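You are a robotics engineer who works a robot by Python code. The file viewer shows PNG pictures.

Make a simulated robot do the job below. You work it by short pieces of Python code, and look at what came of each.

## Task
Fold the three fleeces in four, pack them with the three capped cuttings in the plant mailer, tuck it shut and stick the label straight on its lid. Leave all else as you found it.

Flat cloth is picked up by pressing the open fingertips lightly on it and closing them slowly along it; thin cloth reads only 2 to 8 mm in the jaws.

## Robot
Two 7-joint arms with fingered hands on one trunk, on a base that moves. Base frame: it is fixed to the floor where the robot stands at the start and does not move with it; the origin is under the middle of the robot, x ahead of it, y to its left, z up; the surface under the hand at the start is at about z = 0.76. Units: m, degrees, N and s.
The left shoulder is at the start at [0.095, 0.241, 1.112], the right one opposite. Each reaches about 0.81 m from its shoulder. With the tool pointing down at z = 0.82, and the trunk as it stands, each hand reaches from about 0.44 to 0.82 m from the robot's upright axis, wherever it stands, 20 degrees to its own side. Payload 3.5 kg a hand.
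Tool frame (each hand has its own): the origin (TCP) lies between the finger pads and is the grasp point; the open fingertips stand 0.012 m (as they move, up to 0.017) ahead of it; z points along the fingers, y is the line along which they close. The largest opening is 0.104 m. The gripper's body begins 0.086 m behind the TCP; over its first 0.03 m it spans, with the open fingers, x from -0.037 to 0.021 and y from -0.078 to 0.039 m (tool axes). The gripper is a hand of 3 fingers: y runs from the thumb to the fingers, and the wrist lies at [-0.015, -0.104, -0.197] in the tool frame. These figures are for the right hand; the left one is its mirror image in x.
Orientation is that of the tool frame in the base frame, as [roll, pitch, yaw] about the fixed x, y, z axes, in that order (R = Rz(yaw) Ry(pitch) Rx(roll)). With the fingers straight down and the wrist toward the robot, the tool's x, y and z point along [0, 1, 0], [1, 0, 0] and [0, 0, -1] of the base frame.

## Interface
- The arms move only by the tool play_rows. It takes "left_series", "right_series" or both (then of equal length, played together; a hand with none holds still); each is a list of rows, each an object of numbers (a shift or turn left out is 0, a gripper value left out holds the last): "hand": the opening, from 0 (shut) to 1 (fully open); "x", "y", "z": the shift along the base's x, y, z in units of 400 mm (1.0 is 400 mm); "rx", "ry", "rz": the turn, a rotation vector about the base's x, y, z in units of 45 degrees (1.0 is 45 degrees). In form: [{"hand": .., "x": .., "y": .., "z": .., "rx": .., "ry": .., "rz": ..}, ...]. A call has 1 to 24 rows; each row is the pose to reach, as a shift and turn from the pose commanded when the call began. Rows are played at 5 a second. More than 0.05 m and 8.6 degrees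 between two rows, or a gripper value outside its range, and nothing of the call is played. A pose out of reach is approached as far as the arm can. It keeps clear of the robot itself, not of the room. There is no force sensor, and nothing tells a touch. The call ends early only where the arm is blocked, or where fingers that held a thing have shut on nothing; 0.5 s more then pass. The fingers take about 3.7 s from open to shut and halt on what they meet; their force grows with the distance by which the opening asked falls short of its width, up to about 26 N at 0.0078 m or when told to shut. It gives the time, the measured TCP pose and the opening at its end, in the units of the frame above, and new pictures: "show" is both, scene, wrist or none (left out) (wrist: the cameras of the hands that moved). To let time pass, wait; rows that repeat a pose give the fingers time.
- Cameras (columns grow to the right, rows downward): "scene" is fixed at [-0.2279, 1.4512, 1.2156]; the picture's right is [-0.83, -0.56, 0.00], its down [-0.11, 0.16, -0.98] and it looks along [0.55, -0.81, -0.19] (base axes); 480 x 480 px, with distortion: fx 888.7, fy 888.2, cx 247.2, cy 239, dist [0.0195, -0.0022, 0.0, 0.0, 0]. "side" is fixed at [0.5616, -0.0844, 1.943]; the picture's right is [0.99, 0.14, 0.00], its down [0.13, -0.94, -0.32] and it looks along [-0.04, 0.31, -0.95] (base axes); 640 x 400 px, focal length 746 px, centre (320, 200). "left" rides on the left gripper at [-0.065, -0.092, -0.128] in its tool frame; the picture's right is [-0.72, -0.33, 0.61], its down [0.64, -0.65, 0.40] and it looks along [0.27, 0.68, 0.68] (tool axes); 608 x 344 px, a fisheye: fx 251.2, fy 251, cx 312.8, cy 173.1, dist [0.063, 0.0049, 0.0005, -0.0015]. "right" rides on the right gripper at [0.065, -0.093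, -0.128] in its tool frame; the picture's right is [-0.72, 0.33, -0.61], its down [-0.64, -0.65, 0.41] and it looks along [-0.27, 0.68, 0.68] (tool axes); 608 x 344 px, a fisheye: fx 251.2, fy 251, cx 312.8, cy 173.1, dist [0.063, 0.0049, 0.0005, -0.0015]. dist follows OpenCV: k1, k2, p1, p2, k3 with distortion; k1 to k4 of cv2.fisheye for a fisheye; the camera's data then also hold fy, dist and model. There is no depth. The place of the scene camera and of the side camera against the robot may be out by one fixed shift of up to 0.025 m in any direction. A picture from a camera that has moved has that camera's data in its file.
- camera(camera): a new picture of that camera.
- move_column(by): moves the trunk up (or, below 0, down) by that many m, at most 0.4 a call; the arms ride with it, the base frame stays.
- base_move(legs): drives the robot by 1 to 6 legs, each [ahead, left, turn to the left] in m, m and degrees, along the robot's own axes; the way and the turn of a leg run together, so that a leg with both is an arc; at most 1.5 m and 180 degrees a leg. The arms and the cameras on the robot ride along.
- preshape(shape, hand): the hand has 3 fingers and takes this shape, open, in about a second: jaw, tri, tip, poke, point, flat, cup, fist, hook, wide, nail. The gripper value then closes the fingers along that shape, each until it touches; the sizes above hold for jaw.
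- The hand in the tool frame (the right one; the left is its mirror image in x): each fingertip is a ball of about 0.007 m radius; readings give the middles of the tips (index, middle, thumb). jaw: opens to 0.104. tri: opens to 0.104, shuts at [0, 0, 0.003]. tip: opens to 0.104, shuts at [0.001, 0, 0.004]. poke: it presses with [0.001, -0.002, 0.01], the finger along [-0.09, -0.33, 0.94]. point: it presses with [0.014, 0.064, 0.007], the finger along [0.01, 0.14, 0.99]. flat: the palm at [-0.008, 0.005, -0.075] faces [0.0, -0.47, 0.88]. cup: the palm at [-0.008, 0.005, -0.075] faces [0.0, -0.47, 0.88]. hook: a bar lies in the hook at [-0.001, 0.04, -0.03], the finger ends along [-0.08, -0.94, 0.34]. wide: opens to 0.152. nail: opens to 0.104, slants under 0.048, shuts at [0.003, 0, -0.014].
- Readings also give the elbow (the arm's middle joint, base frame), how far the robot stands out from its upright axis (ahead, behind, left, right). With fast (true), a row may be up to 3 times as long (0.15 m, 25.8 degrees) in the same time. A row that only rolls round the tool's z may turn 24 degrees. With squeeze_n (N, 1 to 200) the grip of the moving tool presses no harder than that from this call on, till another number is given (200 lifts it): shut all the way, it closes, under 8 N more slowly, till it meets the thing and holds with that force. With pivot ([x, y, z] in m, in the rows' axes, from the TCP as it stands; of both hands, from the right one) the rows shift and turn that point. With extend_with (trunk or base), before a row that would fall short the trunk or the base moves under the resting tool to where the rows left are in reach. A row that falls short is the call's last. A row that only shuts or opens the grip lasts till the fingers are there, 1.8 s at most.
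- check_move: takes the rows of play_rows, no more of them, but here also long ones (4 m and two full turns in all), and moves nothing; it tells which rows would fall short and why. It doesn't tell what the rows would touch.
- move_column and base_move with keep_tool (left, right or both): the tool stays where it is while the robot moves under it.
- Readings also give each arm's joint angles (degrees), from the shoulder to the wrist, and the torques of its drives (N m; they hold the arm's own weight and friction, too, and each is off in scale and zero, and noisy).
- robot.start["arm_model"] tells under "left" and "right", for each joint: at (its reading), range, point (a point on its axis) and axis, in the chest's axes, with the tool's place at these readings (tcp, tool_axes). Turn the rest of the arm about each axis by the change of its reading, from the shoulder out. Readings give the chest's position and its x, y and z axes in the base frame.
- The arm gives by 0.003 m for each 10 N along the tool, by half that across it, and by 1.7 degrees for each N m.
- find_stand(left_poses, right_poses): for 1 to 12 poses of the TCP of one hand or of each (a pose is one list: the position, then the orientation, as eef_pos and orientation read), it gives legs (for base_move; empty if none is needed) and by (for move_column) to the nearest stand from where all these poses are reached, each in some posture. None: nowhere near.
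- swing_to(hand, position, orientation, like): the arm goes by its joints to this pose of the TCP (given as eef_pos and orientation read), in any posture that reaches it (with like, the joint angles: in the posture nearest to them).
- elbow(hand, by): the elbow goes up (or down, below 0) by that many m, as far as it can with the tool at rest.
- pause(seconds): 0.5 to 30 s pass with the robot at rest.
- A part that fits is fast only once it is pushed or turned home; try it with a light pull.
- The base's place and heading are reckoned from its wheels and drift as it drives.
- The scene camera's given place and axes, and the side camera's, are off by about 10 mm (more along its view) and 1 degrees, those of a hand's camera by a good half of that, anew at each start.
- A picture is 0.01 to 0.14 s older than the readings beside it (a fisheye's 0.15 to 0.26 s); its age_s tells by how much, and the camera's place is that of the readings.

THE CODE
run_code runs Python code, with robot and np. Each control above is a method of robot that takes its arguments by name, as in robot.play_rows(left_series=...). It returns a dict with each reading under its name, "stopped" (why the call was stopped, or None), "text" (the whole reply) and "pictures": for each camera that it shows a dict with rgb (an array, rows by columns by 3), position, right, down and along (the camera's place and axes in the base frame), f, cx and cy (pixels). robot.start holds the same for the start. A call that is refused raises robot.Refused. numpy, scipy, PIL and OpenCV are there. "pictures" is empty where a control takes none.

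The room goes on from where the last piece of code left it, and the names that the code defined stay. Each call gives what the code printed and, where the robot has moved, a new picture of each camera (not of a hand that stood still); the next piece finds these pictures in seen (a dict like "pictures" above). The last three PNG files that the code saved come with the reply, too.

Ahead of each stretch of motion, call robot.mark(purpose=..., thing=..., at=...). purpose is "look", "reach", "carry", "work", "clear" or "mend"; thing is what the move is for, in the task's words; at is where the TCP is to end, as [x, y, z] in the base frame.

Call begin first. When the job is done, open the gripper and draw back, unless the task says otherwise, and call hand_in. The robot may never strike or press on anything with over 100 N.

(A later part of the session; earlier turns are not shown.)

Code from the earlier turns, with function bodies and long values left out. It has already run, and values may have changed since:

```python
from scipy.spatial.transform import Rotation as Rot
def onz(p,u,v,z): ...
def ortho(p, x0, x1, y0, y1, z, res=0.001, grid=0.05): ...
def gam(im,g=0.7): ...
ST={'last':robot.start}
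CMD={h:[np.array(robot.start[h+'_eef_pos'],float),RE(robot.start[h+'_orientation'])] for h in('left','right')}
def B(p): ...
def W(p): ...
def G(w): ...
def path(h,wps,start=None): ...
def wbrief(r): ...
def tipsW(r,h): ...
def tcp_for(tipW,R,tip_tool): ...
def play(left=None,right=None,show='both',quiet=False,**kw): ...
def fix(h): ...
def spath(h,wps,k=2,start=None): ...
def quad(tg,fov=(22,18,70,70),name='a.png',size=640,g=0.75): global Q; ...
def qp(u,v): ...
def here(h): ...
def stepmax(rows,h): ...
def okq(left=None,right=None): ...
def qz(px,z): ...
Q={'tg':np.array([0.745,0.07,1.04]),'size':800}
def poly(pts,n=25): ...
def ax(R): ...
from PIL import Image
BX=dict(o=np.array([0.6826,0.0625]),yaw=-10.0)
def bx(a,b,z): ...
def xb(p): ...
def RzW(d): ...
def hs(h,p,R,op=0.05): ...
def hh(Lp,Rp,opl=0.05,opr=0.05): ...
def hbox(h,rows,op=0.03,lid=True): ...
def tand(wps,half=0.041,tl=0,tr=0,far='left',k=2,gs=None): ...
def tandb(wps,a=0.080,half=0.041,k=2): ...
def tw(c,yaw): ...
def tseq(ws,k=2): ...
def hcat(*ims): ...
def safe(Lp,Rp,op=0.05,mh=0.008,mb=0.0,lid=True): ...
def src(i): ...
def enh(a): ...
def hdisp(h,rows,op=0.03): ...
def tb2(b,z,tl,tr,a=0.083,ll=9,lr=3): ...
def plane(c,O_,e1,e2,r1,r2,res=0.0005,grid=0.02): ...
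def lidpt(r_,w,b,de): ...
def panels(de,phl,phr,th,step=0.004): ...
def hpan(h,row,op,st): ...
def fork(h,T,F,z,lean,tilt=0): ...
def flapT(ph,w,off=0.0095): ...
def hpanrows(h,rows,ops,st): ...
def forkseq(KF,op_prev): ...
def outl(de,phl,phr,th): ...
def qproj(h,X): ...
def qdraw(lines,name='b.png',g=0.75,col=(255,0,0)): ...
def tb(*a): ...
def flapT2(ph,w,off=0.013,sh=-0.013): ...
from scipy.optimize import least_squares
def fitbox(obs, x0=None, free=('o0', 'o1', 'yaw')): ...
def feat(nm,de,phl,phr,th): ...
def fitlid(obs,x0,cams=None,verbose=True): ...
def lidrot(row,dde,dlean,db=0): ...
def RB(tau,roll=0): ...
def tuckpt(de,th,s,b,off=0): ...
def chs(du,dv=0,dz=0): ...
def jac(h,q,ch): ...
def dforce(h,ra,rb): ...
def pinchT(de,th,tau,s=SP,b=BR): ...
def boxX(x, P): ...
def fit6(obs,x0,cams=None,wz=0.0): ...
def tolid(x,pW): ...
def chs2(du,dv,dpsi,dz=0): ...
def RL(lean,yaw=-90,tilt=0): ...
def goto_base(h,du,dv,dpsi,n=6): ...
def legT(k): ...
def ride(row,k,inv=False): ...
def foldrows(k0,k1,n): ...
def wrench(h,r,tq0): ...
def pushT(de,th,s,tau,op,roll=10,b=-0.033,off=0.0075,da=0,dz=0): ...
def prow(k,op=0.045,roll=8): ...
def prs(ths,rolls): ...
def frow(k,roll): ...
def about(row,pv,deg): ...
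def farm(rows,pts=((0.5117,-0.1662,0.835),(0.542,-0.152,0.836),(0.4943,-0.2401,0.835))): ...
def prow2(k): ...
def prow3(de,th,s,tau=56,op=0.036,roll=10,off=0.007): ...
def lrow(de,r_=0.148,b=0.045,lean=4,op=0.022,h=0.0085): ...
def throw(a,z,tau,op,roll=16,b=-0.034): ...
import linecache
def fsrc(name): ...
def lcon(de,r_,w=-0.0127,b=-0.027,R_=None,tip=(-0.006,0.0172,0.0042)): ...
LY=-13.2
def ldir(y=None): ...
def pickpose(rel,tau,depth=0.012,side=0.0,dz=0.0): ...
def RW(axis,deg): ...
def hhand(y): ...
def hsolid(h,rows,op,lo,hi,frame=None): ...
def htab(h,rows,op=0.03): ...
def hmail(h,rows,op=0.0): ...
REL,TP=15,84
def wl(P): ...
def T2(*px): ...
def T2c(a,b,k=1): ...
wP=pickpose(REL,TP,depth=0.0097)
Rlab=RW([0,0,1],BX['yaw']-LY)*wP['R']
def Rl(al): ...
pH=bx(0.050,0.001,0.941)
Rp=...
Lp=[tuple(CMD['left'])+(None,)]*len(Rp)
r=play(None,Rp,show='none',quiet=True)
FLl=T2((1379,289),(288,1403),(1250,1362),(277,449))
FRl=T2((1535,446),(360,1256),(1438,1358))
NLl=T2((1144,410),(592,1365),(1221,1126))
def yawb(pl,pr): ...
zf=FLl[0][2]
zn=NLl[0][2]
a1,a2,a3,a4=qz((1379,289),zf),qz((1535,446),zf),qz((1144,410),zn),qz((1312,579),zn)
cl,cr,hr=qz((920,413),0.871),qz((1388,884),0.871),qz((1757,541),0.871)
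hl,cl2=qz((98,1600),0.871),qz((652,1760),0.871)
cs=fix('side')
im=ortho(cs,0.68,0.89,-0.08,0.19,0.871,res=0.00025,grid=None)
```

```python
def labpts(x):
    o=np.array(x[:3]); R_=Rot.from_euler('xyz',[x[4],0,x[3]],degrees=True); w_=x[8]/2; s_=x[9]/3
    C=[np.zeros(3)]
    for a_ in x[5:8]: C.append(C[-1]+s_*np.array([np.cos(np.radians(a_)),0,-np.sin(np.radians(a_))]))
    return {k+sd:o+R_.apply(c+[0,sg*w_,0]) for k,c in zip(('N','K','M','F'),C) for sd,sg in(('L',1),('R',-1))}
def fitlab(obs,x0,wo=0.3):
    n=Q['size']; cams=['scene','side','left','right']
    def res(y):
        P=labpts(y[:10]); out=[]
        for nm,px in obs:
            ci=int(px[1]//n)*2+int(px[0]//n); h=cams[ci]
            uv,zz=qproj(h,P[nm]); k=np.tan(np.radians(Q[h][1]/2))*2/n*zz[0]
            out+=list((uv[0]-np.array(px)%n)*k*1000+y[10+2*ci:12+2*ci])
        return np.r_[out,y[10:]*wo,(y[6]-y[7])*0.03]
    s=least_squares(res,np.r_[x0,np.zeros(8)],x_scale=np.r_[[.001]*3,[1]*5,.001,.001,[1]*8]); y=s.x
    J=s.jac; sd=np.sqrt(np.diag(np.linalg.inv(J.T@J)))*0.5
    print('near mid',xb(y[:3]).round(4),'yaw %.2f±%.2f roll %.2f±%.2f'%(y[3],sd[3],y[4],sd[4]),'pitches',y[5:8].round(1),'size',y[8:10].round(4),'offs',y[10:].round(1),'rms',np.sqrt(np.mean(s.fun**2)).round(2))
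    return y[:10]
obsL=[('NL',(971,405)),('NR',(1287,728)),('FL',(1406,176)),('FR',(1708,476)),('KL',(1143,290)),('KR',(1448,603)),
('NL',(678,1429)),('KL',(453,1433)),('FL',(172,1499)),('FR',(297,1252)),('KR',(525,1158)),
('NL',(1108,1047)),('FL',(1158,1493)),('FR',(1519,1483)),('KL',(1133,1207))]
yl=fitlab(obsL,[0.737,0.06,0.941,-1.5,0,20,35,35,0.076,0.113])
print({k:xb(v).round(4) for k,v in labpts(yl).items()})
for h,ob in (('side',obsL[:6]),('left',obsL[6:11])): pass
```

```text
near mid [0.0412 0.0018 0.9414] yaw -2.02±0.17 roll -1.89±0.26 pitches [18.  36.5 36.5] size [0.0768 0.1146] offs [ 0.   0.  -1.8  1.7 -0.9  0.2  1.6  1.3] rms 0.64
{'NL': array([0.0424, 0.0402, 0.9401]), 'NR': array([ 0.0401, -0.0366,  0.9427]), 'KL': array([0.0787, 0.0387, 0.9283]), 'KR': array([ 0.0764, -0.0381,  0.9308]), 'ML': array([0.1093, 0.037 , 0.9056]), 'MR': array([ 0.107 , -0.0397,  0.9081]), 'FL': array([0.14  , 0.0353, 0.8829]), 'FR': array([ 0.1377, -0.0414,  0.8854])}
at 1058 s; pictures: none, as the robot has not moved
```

```python
cen=bx(0.0875,0,0.871); BX['yaw']=-1.6; BX['o']=cen[:2]-0.0875*ldir(-1.6)[0][:2]
ZL=0.871; da_,db_=ldir(BX['yaw'])
Rh=CMD['right'][1]; Nw=yl[:3]; Ntool=ax(Rh)@(Nw-here('right')); print(Ntool)
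Rfix=RW([0,0,1],0.4)*RW(da_,1.9)*Rh
def layrow(hn,ext,p1,b=0.0005):
    R_=RW(db_,p1-18)*Rfix
    return (B(tcp_for(bx(0.144-ext,b,ZL+hn),R_,Ntool)),R_,None)
Rp=[layrow(*x) for x in ((0.066,0.0995,18),(0.060,0.0978,18),(0.054,0.0995,18.6),(0.047,0.1035,20.2),(0.040,0.1066,22),(0.033,0.1085,23.4),(0.028,0.1093,24.3),(0.026,0.1096,24.5))]
LT=np.array([0.002,0.003,0.0041])
def lpress(a,b,z,R_=None):
    R_=RL(1) if R_ is None else R_
    return dict(p=tcp_for(bx(a,b,z),R_,LT),R=R_)
Lp=path('left',[dict(**lpress(0.127,0.0,0.898),n=8)])
print(okq(Lp,Rp),stepmax(Rp,'right'),hh(Lp,Rp,0.004,0),hmail('right',Rp),hdisp('right',Rp,0).min(),farm(Rp))
print(xb(W(Rp[-1][0])),[xb(W(x[0])).round(3) for x in Lp[::2]])
```

```text
[ 0.003  -0.0017 -0.0081]
(True, '') (1.9, np.float64(0.008)) [0.043 0.04  0.039 0.04  0.042 0.044 0.046 0.046] [ 0.026  0.02   0.014  0.008  0.002 -0.003 -0.006 -0.007] 0.098 [0.096 0.094 0.093 0.094 0.094 0.095 0.095 0.095]
[ 0.0431 -0.      0.8956] [array([0.124, 0.053, 0.951]), array([0.124, 0.039, 0.937]), array([0.125, 0.022, 0.92 ]), array([0.125, 0.008, 0.907])]
at 1058 s; pictures: scene, side
```

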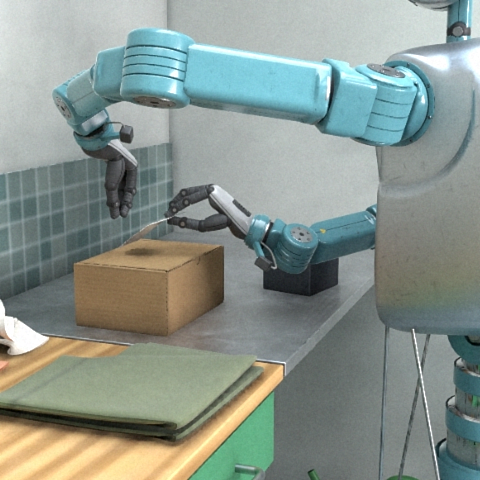

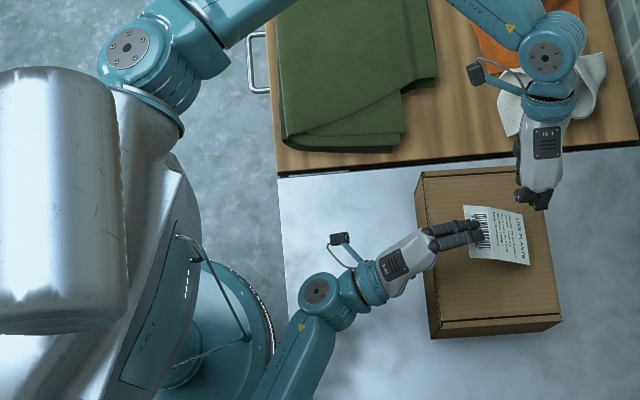

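```python
quad(here('right')+[-0.04,-0.01,-0.01],fov=(5.5,8,46,40),name='a.png',size=900)
Image.open('a.png').crop((0,0,900,900)).save('a.png')
print(qproj('scene',np.array(tipsW(ST['last'],'right')))[0].round(0))
```

```text
[[177. 363.]
 [195. 347.]
 [204. 414.]]
at 1058 s; pictures: a.png
```

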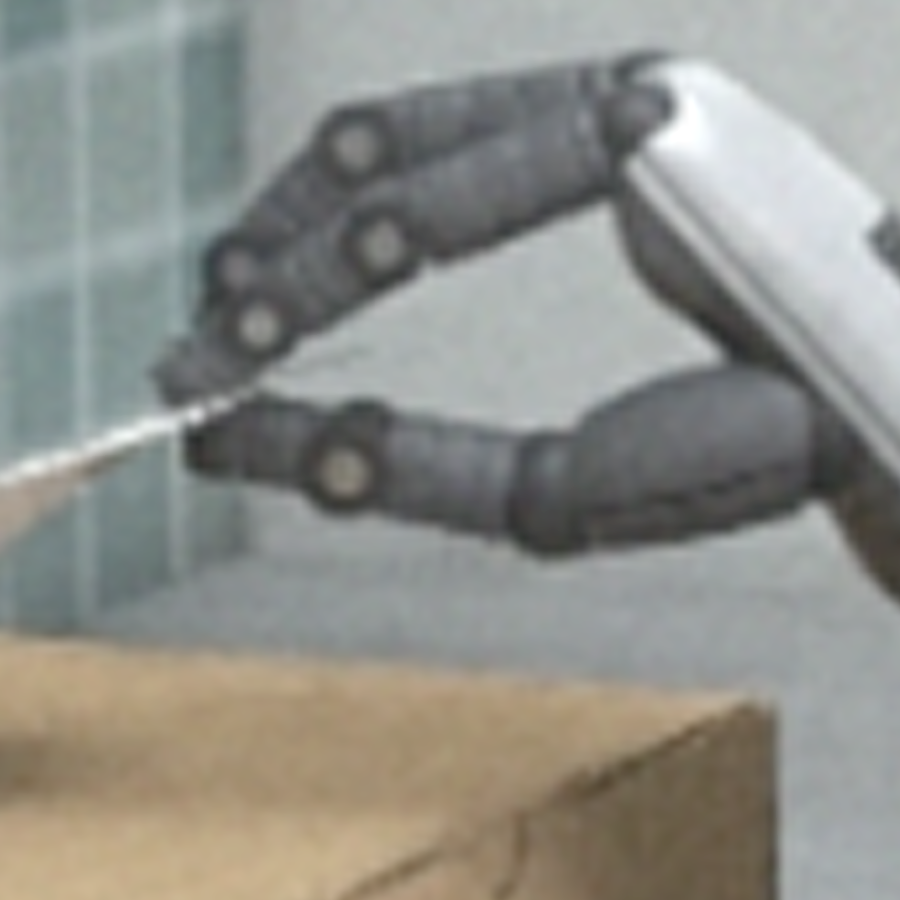

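```python
def ray(px):
    c,u,v=qp(*px); p=np.array(onz(c,u,v,0.5)); o=np.array(c['position']); return o,(p-o)/np.linalg.norm(p-o)
A_=ax(CMD['right'][1]); pR=here('right'); TU=[]
for px in ((200,472),(290,486),(345,514),(420,522),(490,538),(545,560),(620,552),(720,530),(800,508),(850,545),(895,600)):
    o,d=ray((px[0]-18,px[1])); t=((pR-o)@A_[0])/(d@A_[0]); TU.append(A_@(o+t*d-pR))
TU=np.array(TU); print(TU.round(4))
def thumbclear(x):
    P=np.array([xb(W(x[0])+q@ax(x[1])) for q in TU]); P=np.array(poly(P,6))
    return round(float(np.min(np.where(P[:,0]>-0.003,P[:,2]-ZL,np.hypot(P[:,0],np.maximum(P[:,2]-ZL,0))))),4)
print([thumbclear(x) for x in Rp])
```

```text
Traceback (most recent call last):
  File "code500", line 5, in <module>
    o,d=ray((px[0]-18,px[1])); t=((pR-o)@A_[0])/(d@A_[0]); TU.append(A_@(o+t*d-pR))
        ~~~^^^^^^^^^^^^^^^^^^
  File "code500", line 2, in ray
    c,u,v=qp(*px); p=np.array(onz(c,u,v,0.5)); o=np.array(c['position']); return o,(p-o)/np.linalg.norm(p-o)
                              ~~~^^^^^^^^^^^
  File "code2", line 36, in onz
    o,d=ray(p,u,v); return o+d*(z-o[2])/d[2]
        ~~~^^^^^^^
TypeError: ray() takes 1 positional argument but 3 were given
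at 1058 s; pictures: none, as the robot has not moved
```

```python
defs=[]
for k in [k for k in linecache.cache.keys() if k.startswith('code')]:
    lines=linecache.cache[k][2]
    for i,l in enumerate(lines):
        if l.startswith('def ray('):
            out=[l]
            for m in lines[i+1:]:
                if m.startswith(' '): out.append(m)
                else: break
            defs.append((k,''.join(out)))
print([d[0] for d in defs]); good=[d for d in defs if 'def ray(px)' not in d[1]][-1]; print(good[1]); exec(good[1],globals())
A_=ax(CMD['right'][1]); pR=here('right'); TU=[]
for px in ((200,472),(290,486),(345,514),(420,522),(490,538),(545,560),(620,552),(720,530),(800,508),(850,545),(895,600)):
    o_,dd_=ray(*qp(px[0]-18,px[1])); t_=((pR-o_)@A_[0])/(dd_@A_[0]); TU.append(A_@(o_+t_*dd_-pR))
TU=np.array(TU); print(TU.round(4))
def thumbclear(x):
    P=np.array([xb(W(x[0])+q@ax(x[1])) for q in TU]); P=np.array(poly(P,6))
    return round(float(np.min(np.where(P[:,0]>-0.003,P[:,2]-ZL,np.hypot(P[:,0],np.maximum(P[:,2]-ZL,0))))),4)
print([thumbclear(x) for x in Rp])
```

```text
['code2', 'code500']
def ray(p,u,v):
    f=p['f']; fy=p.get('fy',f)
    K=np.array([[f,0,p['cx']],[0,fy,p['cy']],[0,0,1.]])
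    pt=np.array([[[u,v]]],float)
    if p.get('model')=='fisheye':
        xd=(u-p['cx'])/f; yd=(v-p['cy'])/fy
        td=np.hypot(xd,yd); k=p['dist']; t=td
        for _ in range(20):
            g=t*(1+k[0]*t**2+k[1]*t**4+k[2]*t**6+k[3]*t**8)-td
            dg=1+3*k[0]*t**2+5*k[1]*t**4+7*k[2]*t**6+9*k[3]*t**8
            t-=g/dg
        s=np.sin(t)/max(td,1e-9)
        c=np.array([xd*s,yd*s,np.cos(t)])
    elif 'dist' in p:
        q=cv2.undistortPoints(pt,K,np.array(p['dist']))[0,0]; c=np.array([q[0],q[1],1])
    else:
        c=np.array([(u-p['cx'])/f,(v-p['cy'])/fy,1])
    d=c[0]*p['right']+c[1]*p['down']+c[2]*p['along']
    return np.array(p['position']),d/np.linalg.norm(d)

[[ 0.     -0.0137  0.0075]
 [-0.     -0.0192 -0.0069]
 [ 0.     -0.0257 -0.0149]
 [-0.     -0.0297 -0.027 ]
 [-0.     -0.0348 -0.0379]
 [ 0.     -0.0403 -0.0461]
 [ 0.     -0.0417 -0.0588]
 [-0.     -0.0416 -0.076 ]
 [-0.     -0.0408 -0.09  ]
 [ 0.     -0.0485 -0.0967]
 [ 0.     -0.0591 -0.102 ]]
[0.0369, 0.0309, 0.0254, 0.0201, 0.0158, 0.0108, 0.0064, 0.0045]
at 1058 s; pictures: none, as the robot has not moved
```

```python
Rp=Rp[:6]+[layrow(0.0295,0.1091,24.1),layrow(0.028,0.1093,24.5)]
tq3={h:np.array(ST['last'][h+'_joint torques']) for h in('left','right')}
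robot.mark(purpose='carry',thing='label',at=list(Rp[-1][0]))
r=play(Lp,Rp,show='none',quiet=True); print(r.get('bad')); wbrief(r)
quad(bx(0.088,0,0.88),fov=(7,12,60,50),name='a.png',size=900)
cs=fix('side'); im=ortho(cs,0.68,0.89,-0.08,0.19,0.871,res=0.00025,grid=None); Image.fromarray(gam(im,0.75)).save('b.png')
```

```text
None
  left W [0.8216 0.0599 0.902 ] err [ 0.0001 -0.0001 -0.0001] w 0.0045 tips [[-0.0055, 0.0092, 0.0043], [0.0112, 0.0092, 0.0043], [0.0006, -0.0101, 0.0037]] tq [15.01, -0.92, 5.54, -0.82, 0.43, -0.13, 0.07] elb [0.63 0.34 1.18]
  right W [0.7397 0.0598 0.8976] err [-0.0004  0.0005  0.    ] w 0.0 tips [[0.0053, 0.0051, 0.0033], [-0.0111, 0.0055, 0.0031], [0.0001, -0.0047, 0.002]] tq [9.05, -6.1, 3.96, 4.63, -0.37, -0.44, 0.05] elb [ 0.37 -0.23  0.92]
at 1060 s; pictures: scene, right, left, side, a.png, b.png
```

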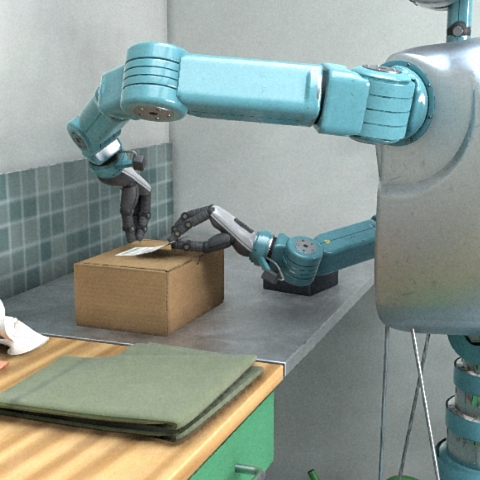

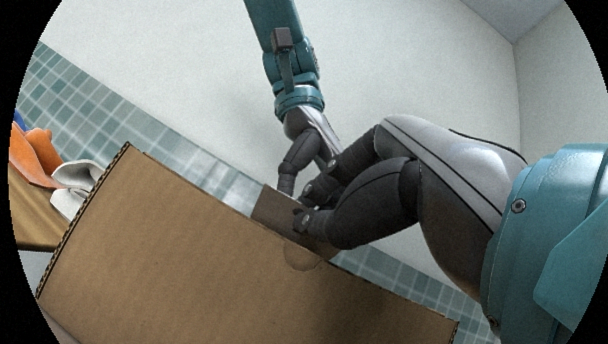

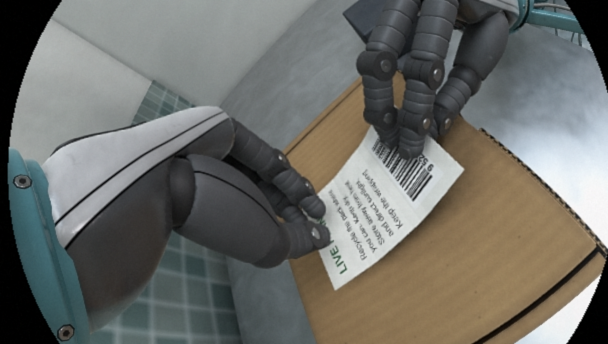

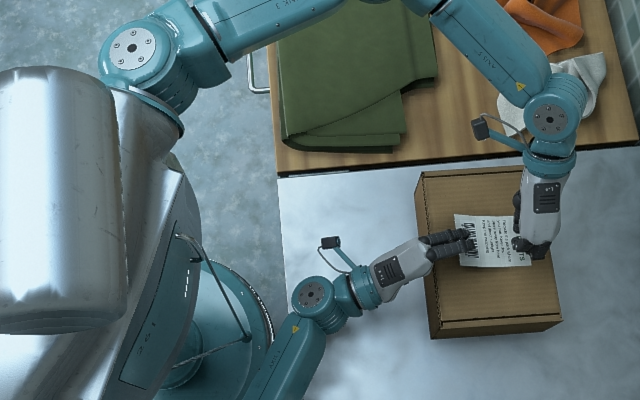

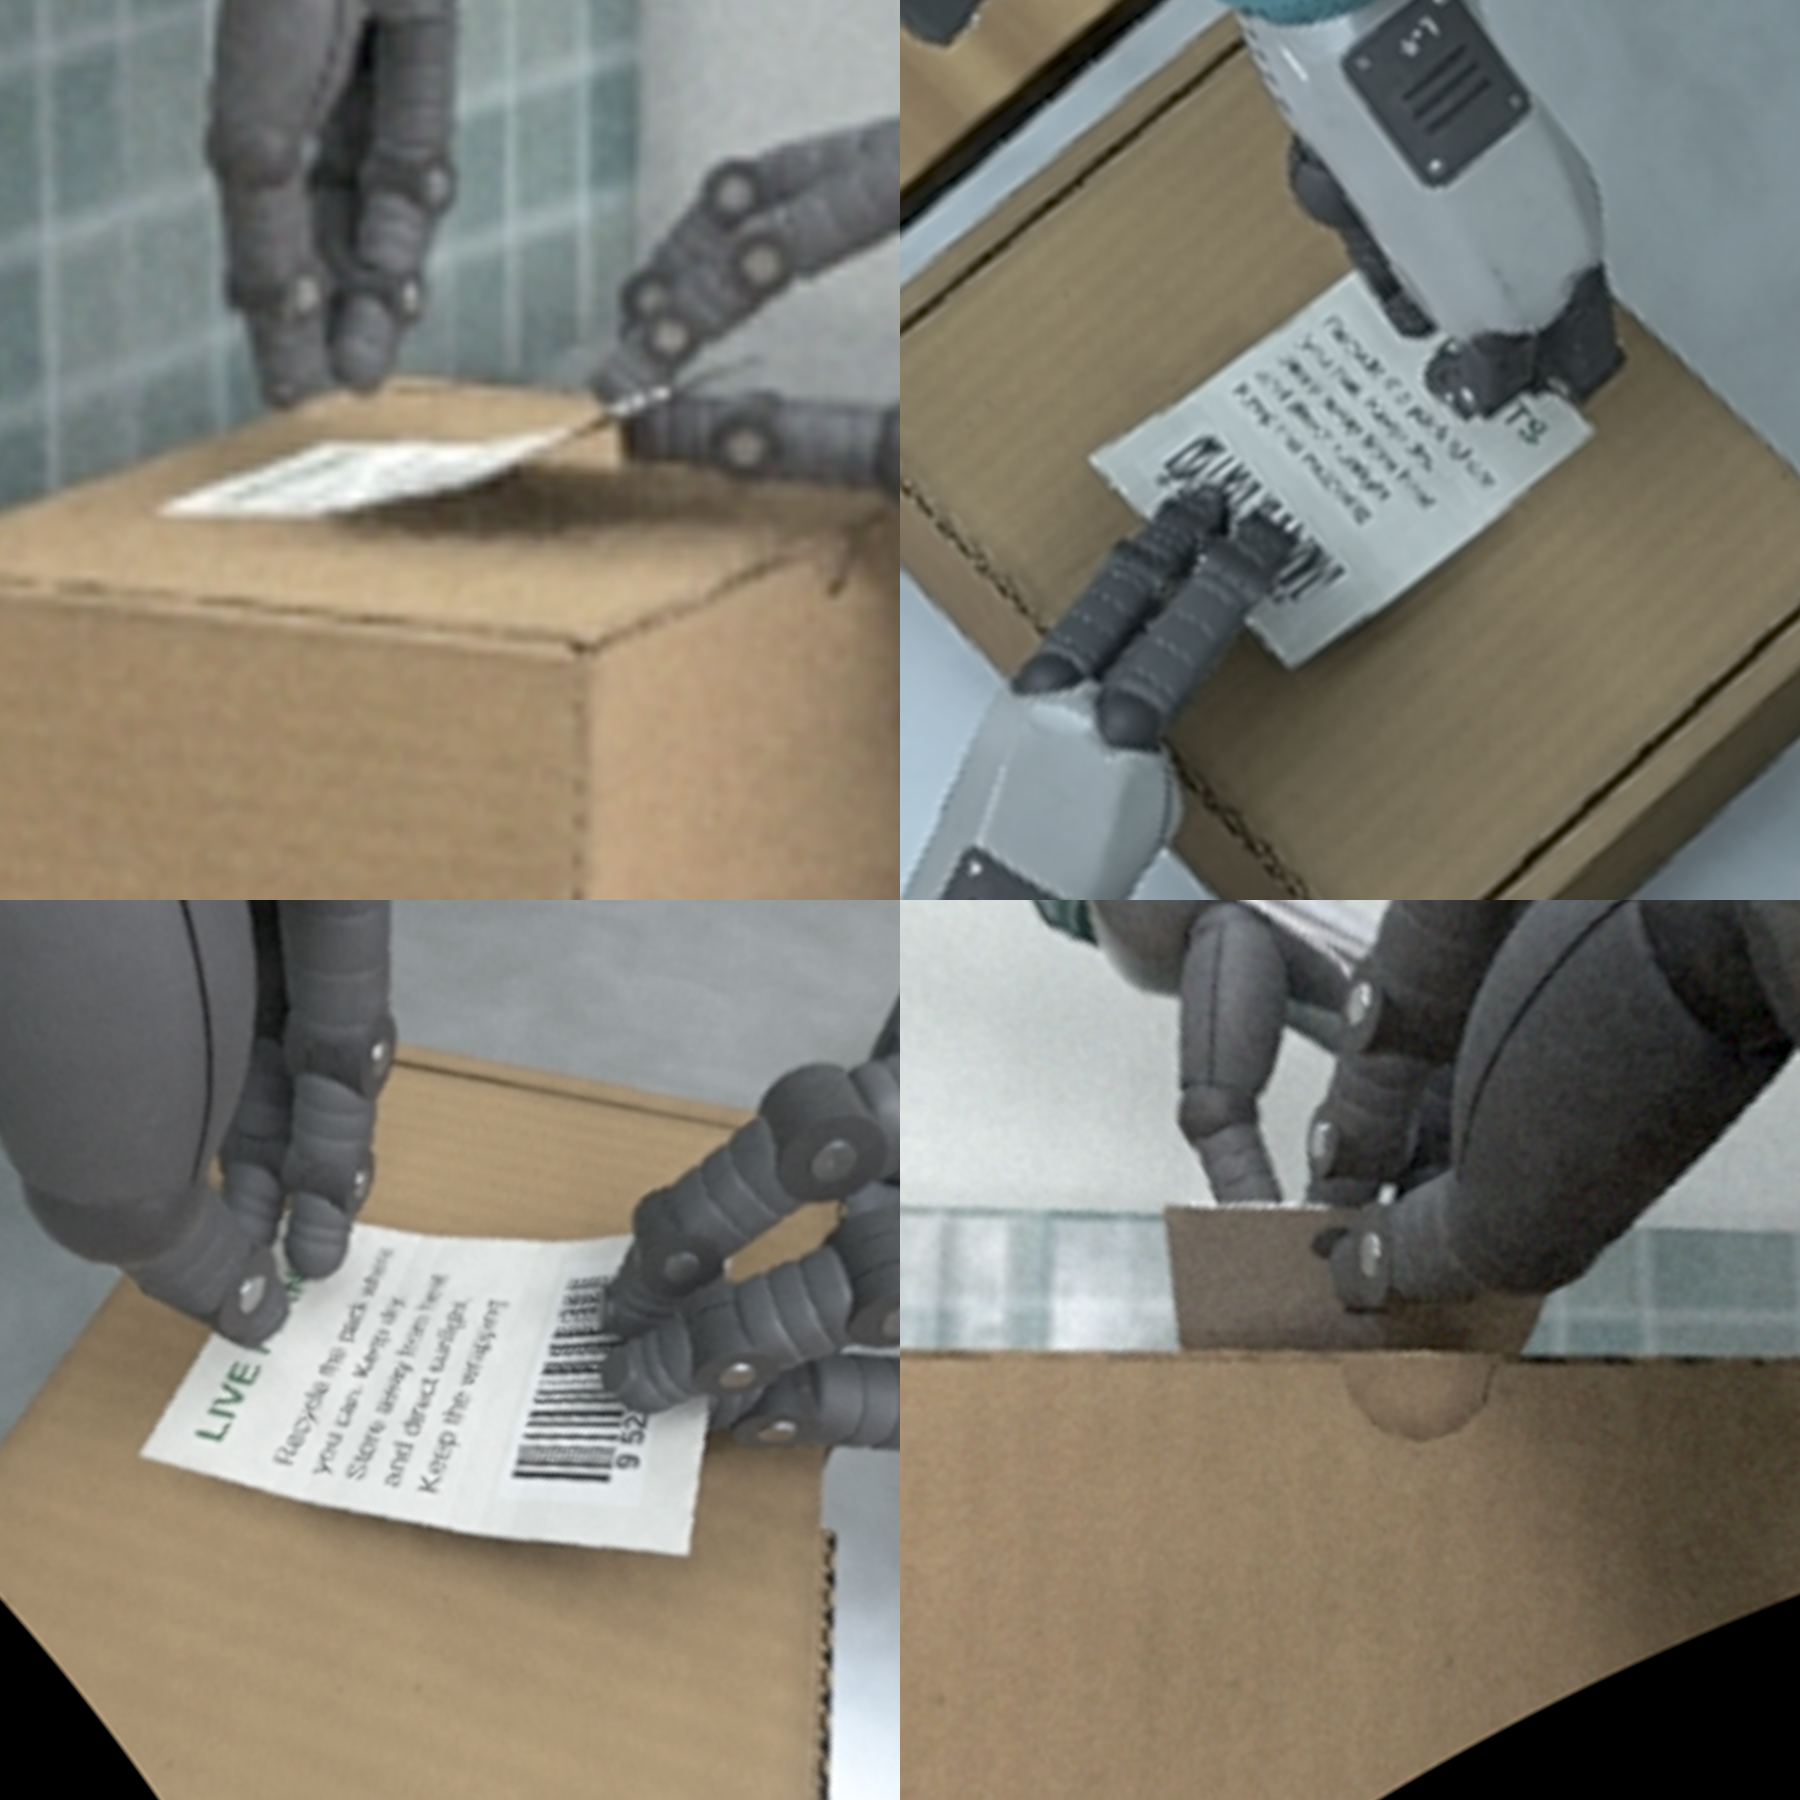

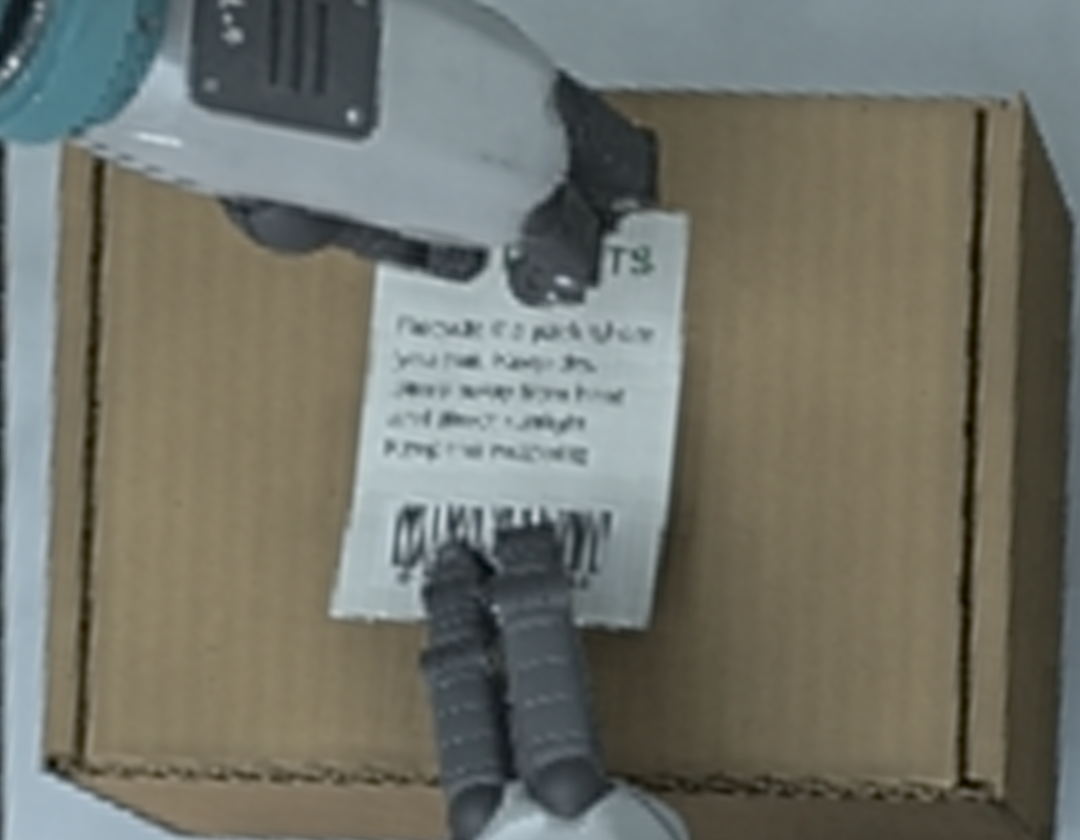

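```python
Lp=[(B(lpress(0.127,0.0,z)['p']),RL(1),None) for z in (0.891,0.884,0.8795,0.877,0.8755)]
tq3={h:np.array(ST['last'][h+'_joint torques']) for h in('left','right')}
robot.mark(purpose='work',thing='label',at=list(Lp[-1][0]))
r=play(Lp,None,show='none',quiet=True); print(r.get('bad')); wbrief(r); print(wrench('left',r,tq3['left']),np.round([xb(t_) for t_ in tipsW(r,'left')],4))
quad(bx(0.088,0,0.88),fov=(7,12,60,50),name='a.png',size=800)
```

```text
None
  left W [0.822  0.0594 0.8823] err [ 0.0006 -0.0005  0.0027] w 0.0046 tips [[-0.0055, 0.0092, 0.0043], [0.0112, 0.0092, 0.0043], [0.0006, -0.0101, 0.0037]] tq [12.37, -1.77, 3.8, -0.85, -0.06, -0.33, 0.01] elb [0.64 0.34 1.17]
  right W [0.7401 0.0597 0.8974] err [ 0.      0.0005 -0.0002] w 0.0 tips [[0.0053, 0.0051, 0.0033], [-0.0111, 0.0055, 0.0031], [0.0001, -0.0047, 0.002]] tq [9.54, -6.98, 3.75, 5.51, -0.56, -0.45, 0.09] elb [ 0.37 -0.23  0.92]
(array([ 1.66, -1.84, -6.7 ]), array([-2.64, -0.85, -1.74, -0.03, -0.49, -0.2 , -0.06])) [[ 0.1201 -0.0068  0.8779]
 [ 0.1368 -0.0067  0.8782]
 [ 0.1261  0.0125  0.8786]]
at 1062 s; pictures: scene, left, side, a.png
```

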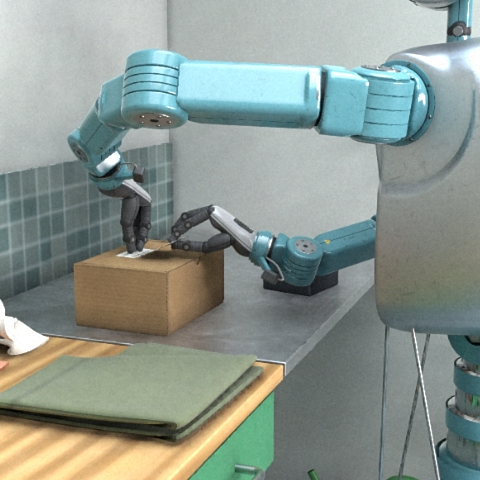

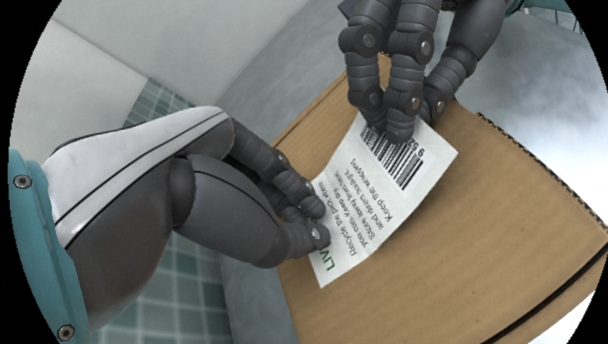

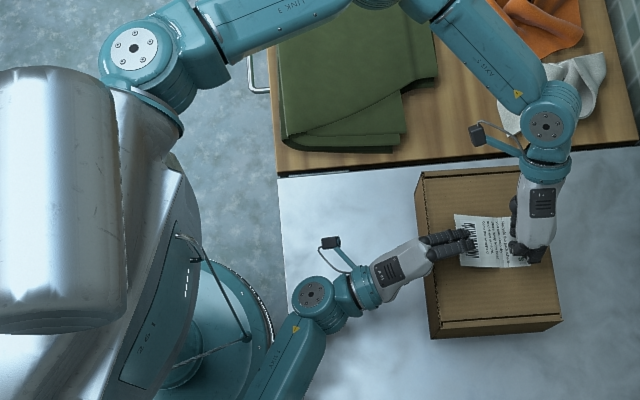

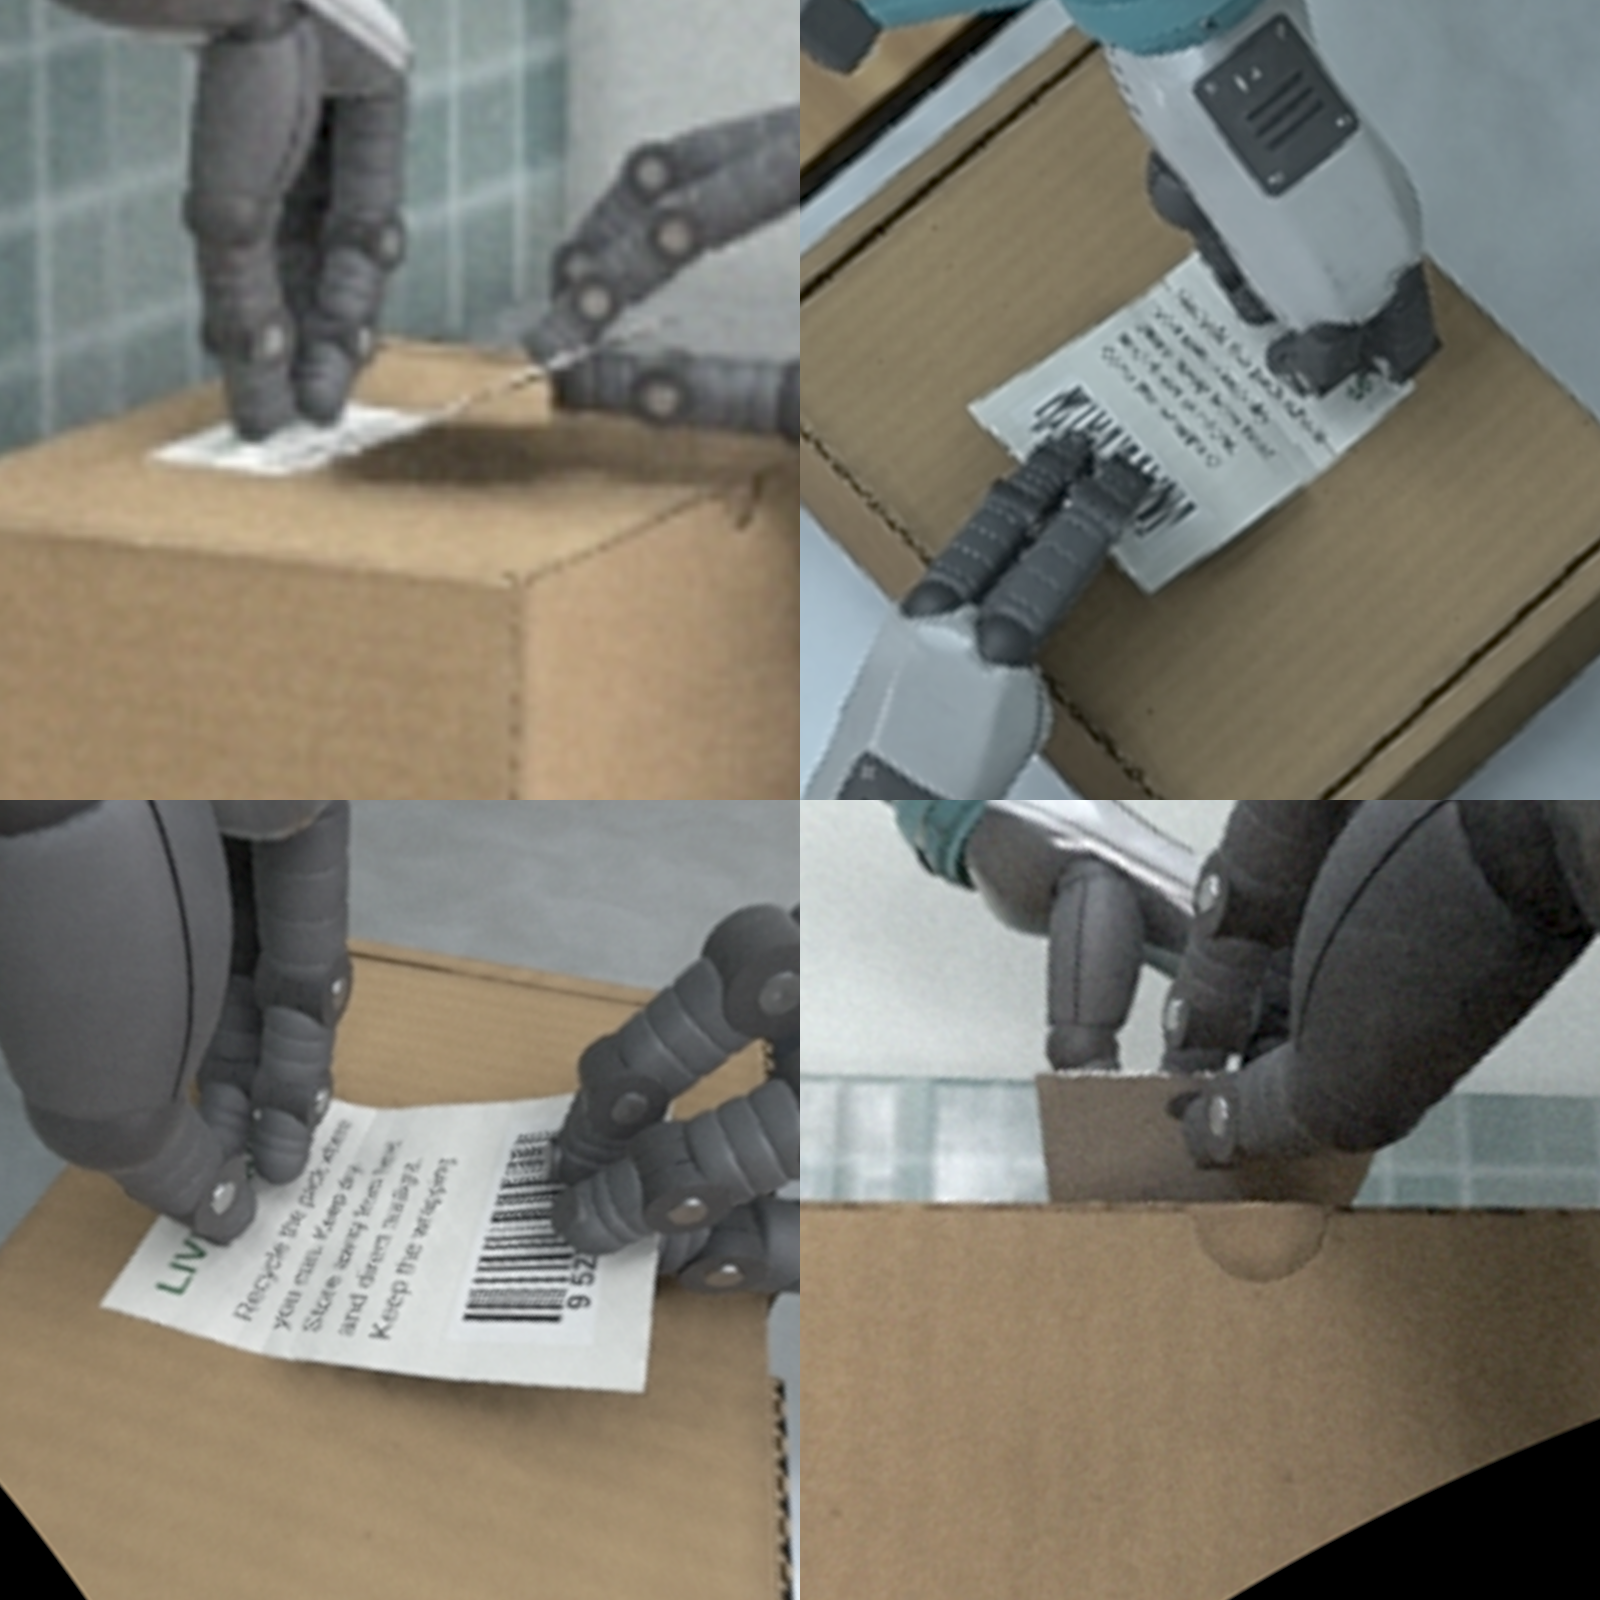

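```python
pR=here('right'); R0_=CMD['right'][1]; hdR=hhand(BX['yaw']+REL)
Rp=[(B(pR+0.0006*da_+[0,0,0.0015]),R0_,G(0.013)),(B(pR+0.001*da_+[0,0,0.003]),R0_,G(0.013)),(B(pR+0.001*da_+[0,0,0.0035]),R0_,G(0.013))]
Rp+=spath('right',[dict(p=pR-0.022*da_+[0,0,0.005],n=3,g1=G(0.013)),dict(p=pR-0.06*hdR+[0,-0.005,0.02],n=3,g0=G(0.013),g1=G(0.02)),dict(p=[0.635,-0.035,0.965],R=RB(66,18),n=4,g0=G(0.02),g1=G(0.04))],1,start=Rp[-1])
print(okq(None,Rp),stepmax(Rp,'right'),[thumbclear(x) for x in Rp],hdisp('right',Rp,0.02).min(),farm(Rp).min())
assert okq(None,Rp)[0]
robot.mark(purpose='clear',thing='label',at=list(Rp[-1][0]))
r=play(None,Rp,show='none',quiet=True); print(r.get('bad')); wbrief(r)
quad(bx(0.088,0,0.875),fov=(7,12,60,45),name='a.png',size=800)
cs=fix('side'); im=ortho(cs,0.68,0.89,-0.08,0.19,0.871,res=0.00025,grid=None); Image.fromarray(gam(im,0.75)).save('b.png')
```

```text
(True, '') (1.0, np.float64(0.025)) [0.008, 0.0095, 0.01, 0.0112, 0.0119, 0.0135, 0.0207, 0.0263, 0.0352, 0.0492, 0.0652, 0.0814, 0.0976] 0.091 0.096
None
  left W [0.8214 0.0586 0.8824] err [ 0.0002 -0.0014  0.0028] w 0.0041 tips [[-0.0055, 0.0092, 0.0043], [0.0112, 0.0092, 0.0043], [0.0002, -0.0084, 0.003]] tq [12.95, -0.47, 3.58, -1.41, -0.32, -0.26, -0.07] elb [0.64 0.34 1.17]
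  right W [ 0.6347 -0.0348  0.9655] err [-0.0004  0.0001  0.0005] w 0.0434 tips [[0.0064, 0.0266, 0.004], [-0.0116, 0.0272, 0.0034], [-0.0002, -0.0332, 0.003]] tq [7.29, -2.44, 4.38, 4.74, -0.54, -0.06, 0.11] elb [ 0.3  -0.36  0.91]
at 1066 s; pictures: scene, right, side, a.png, b.png
```

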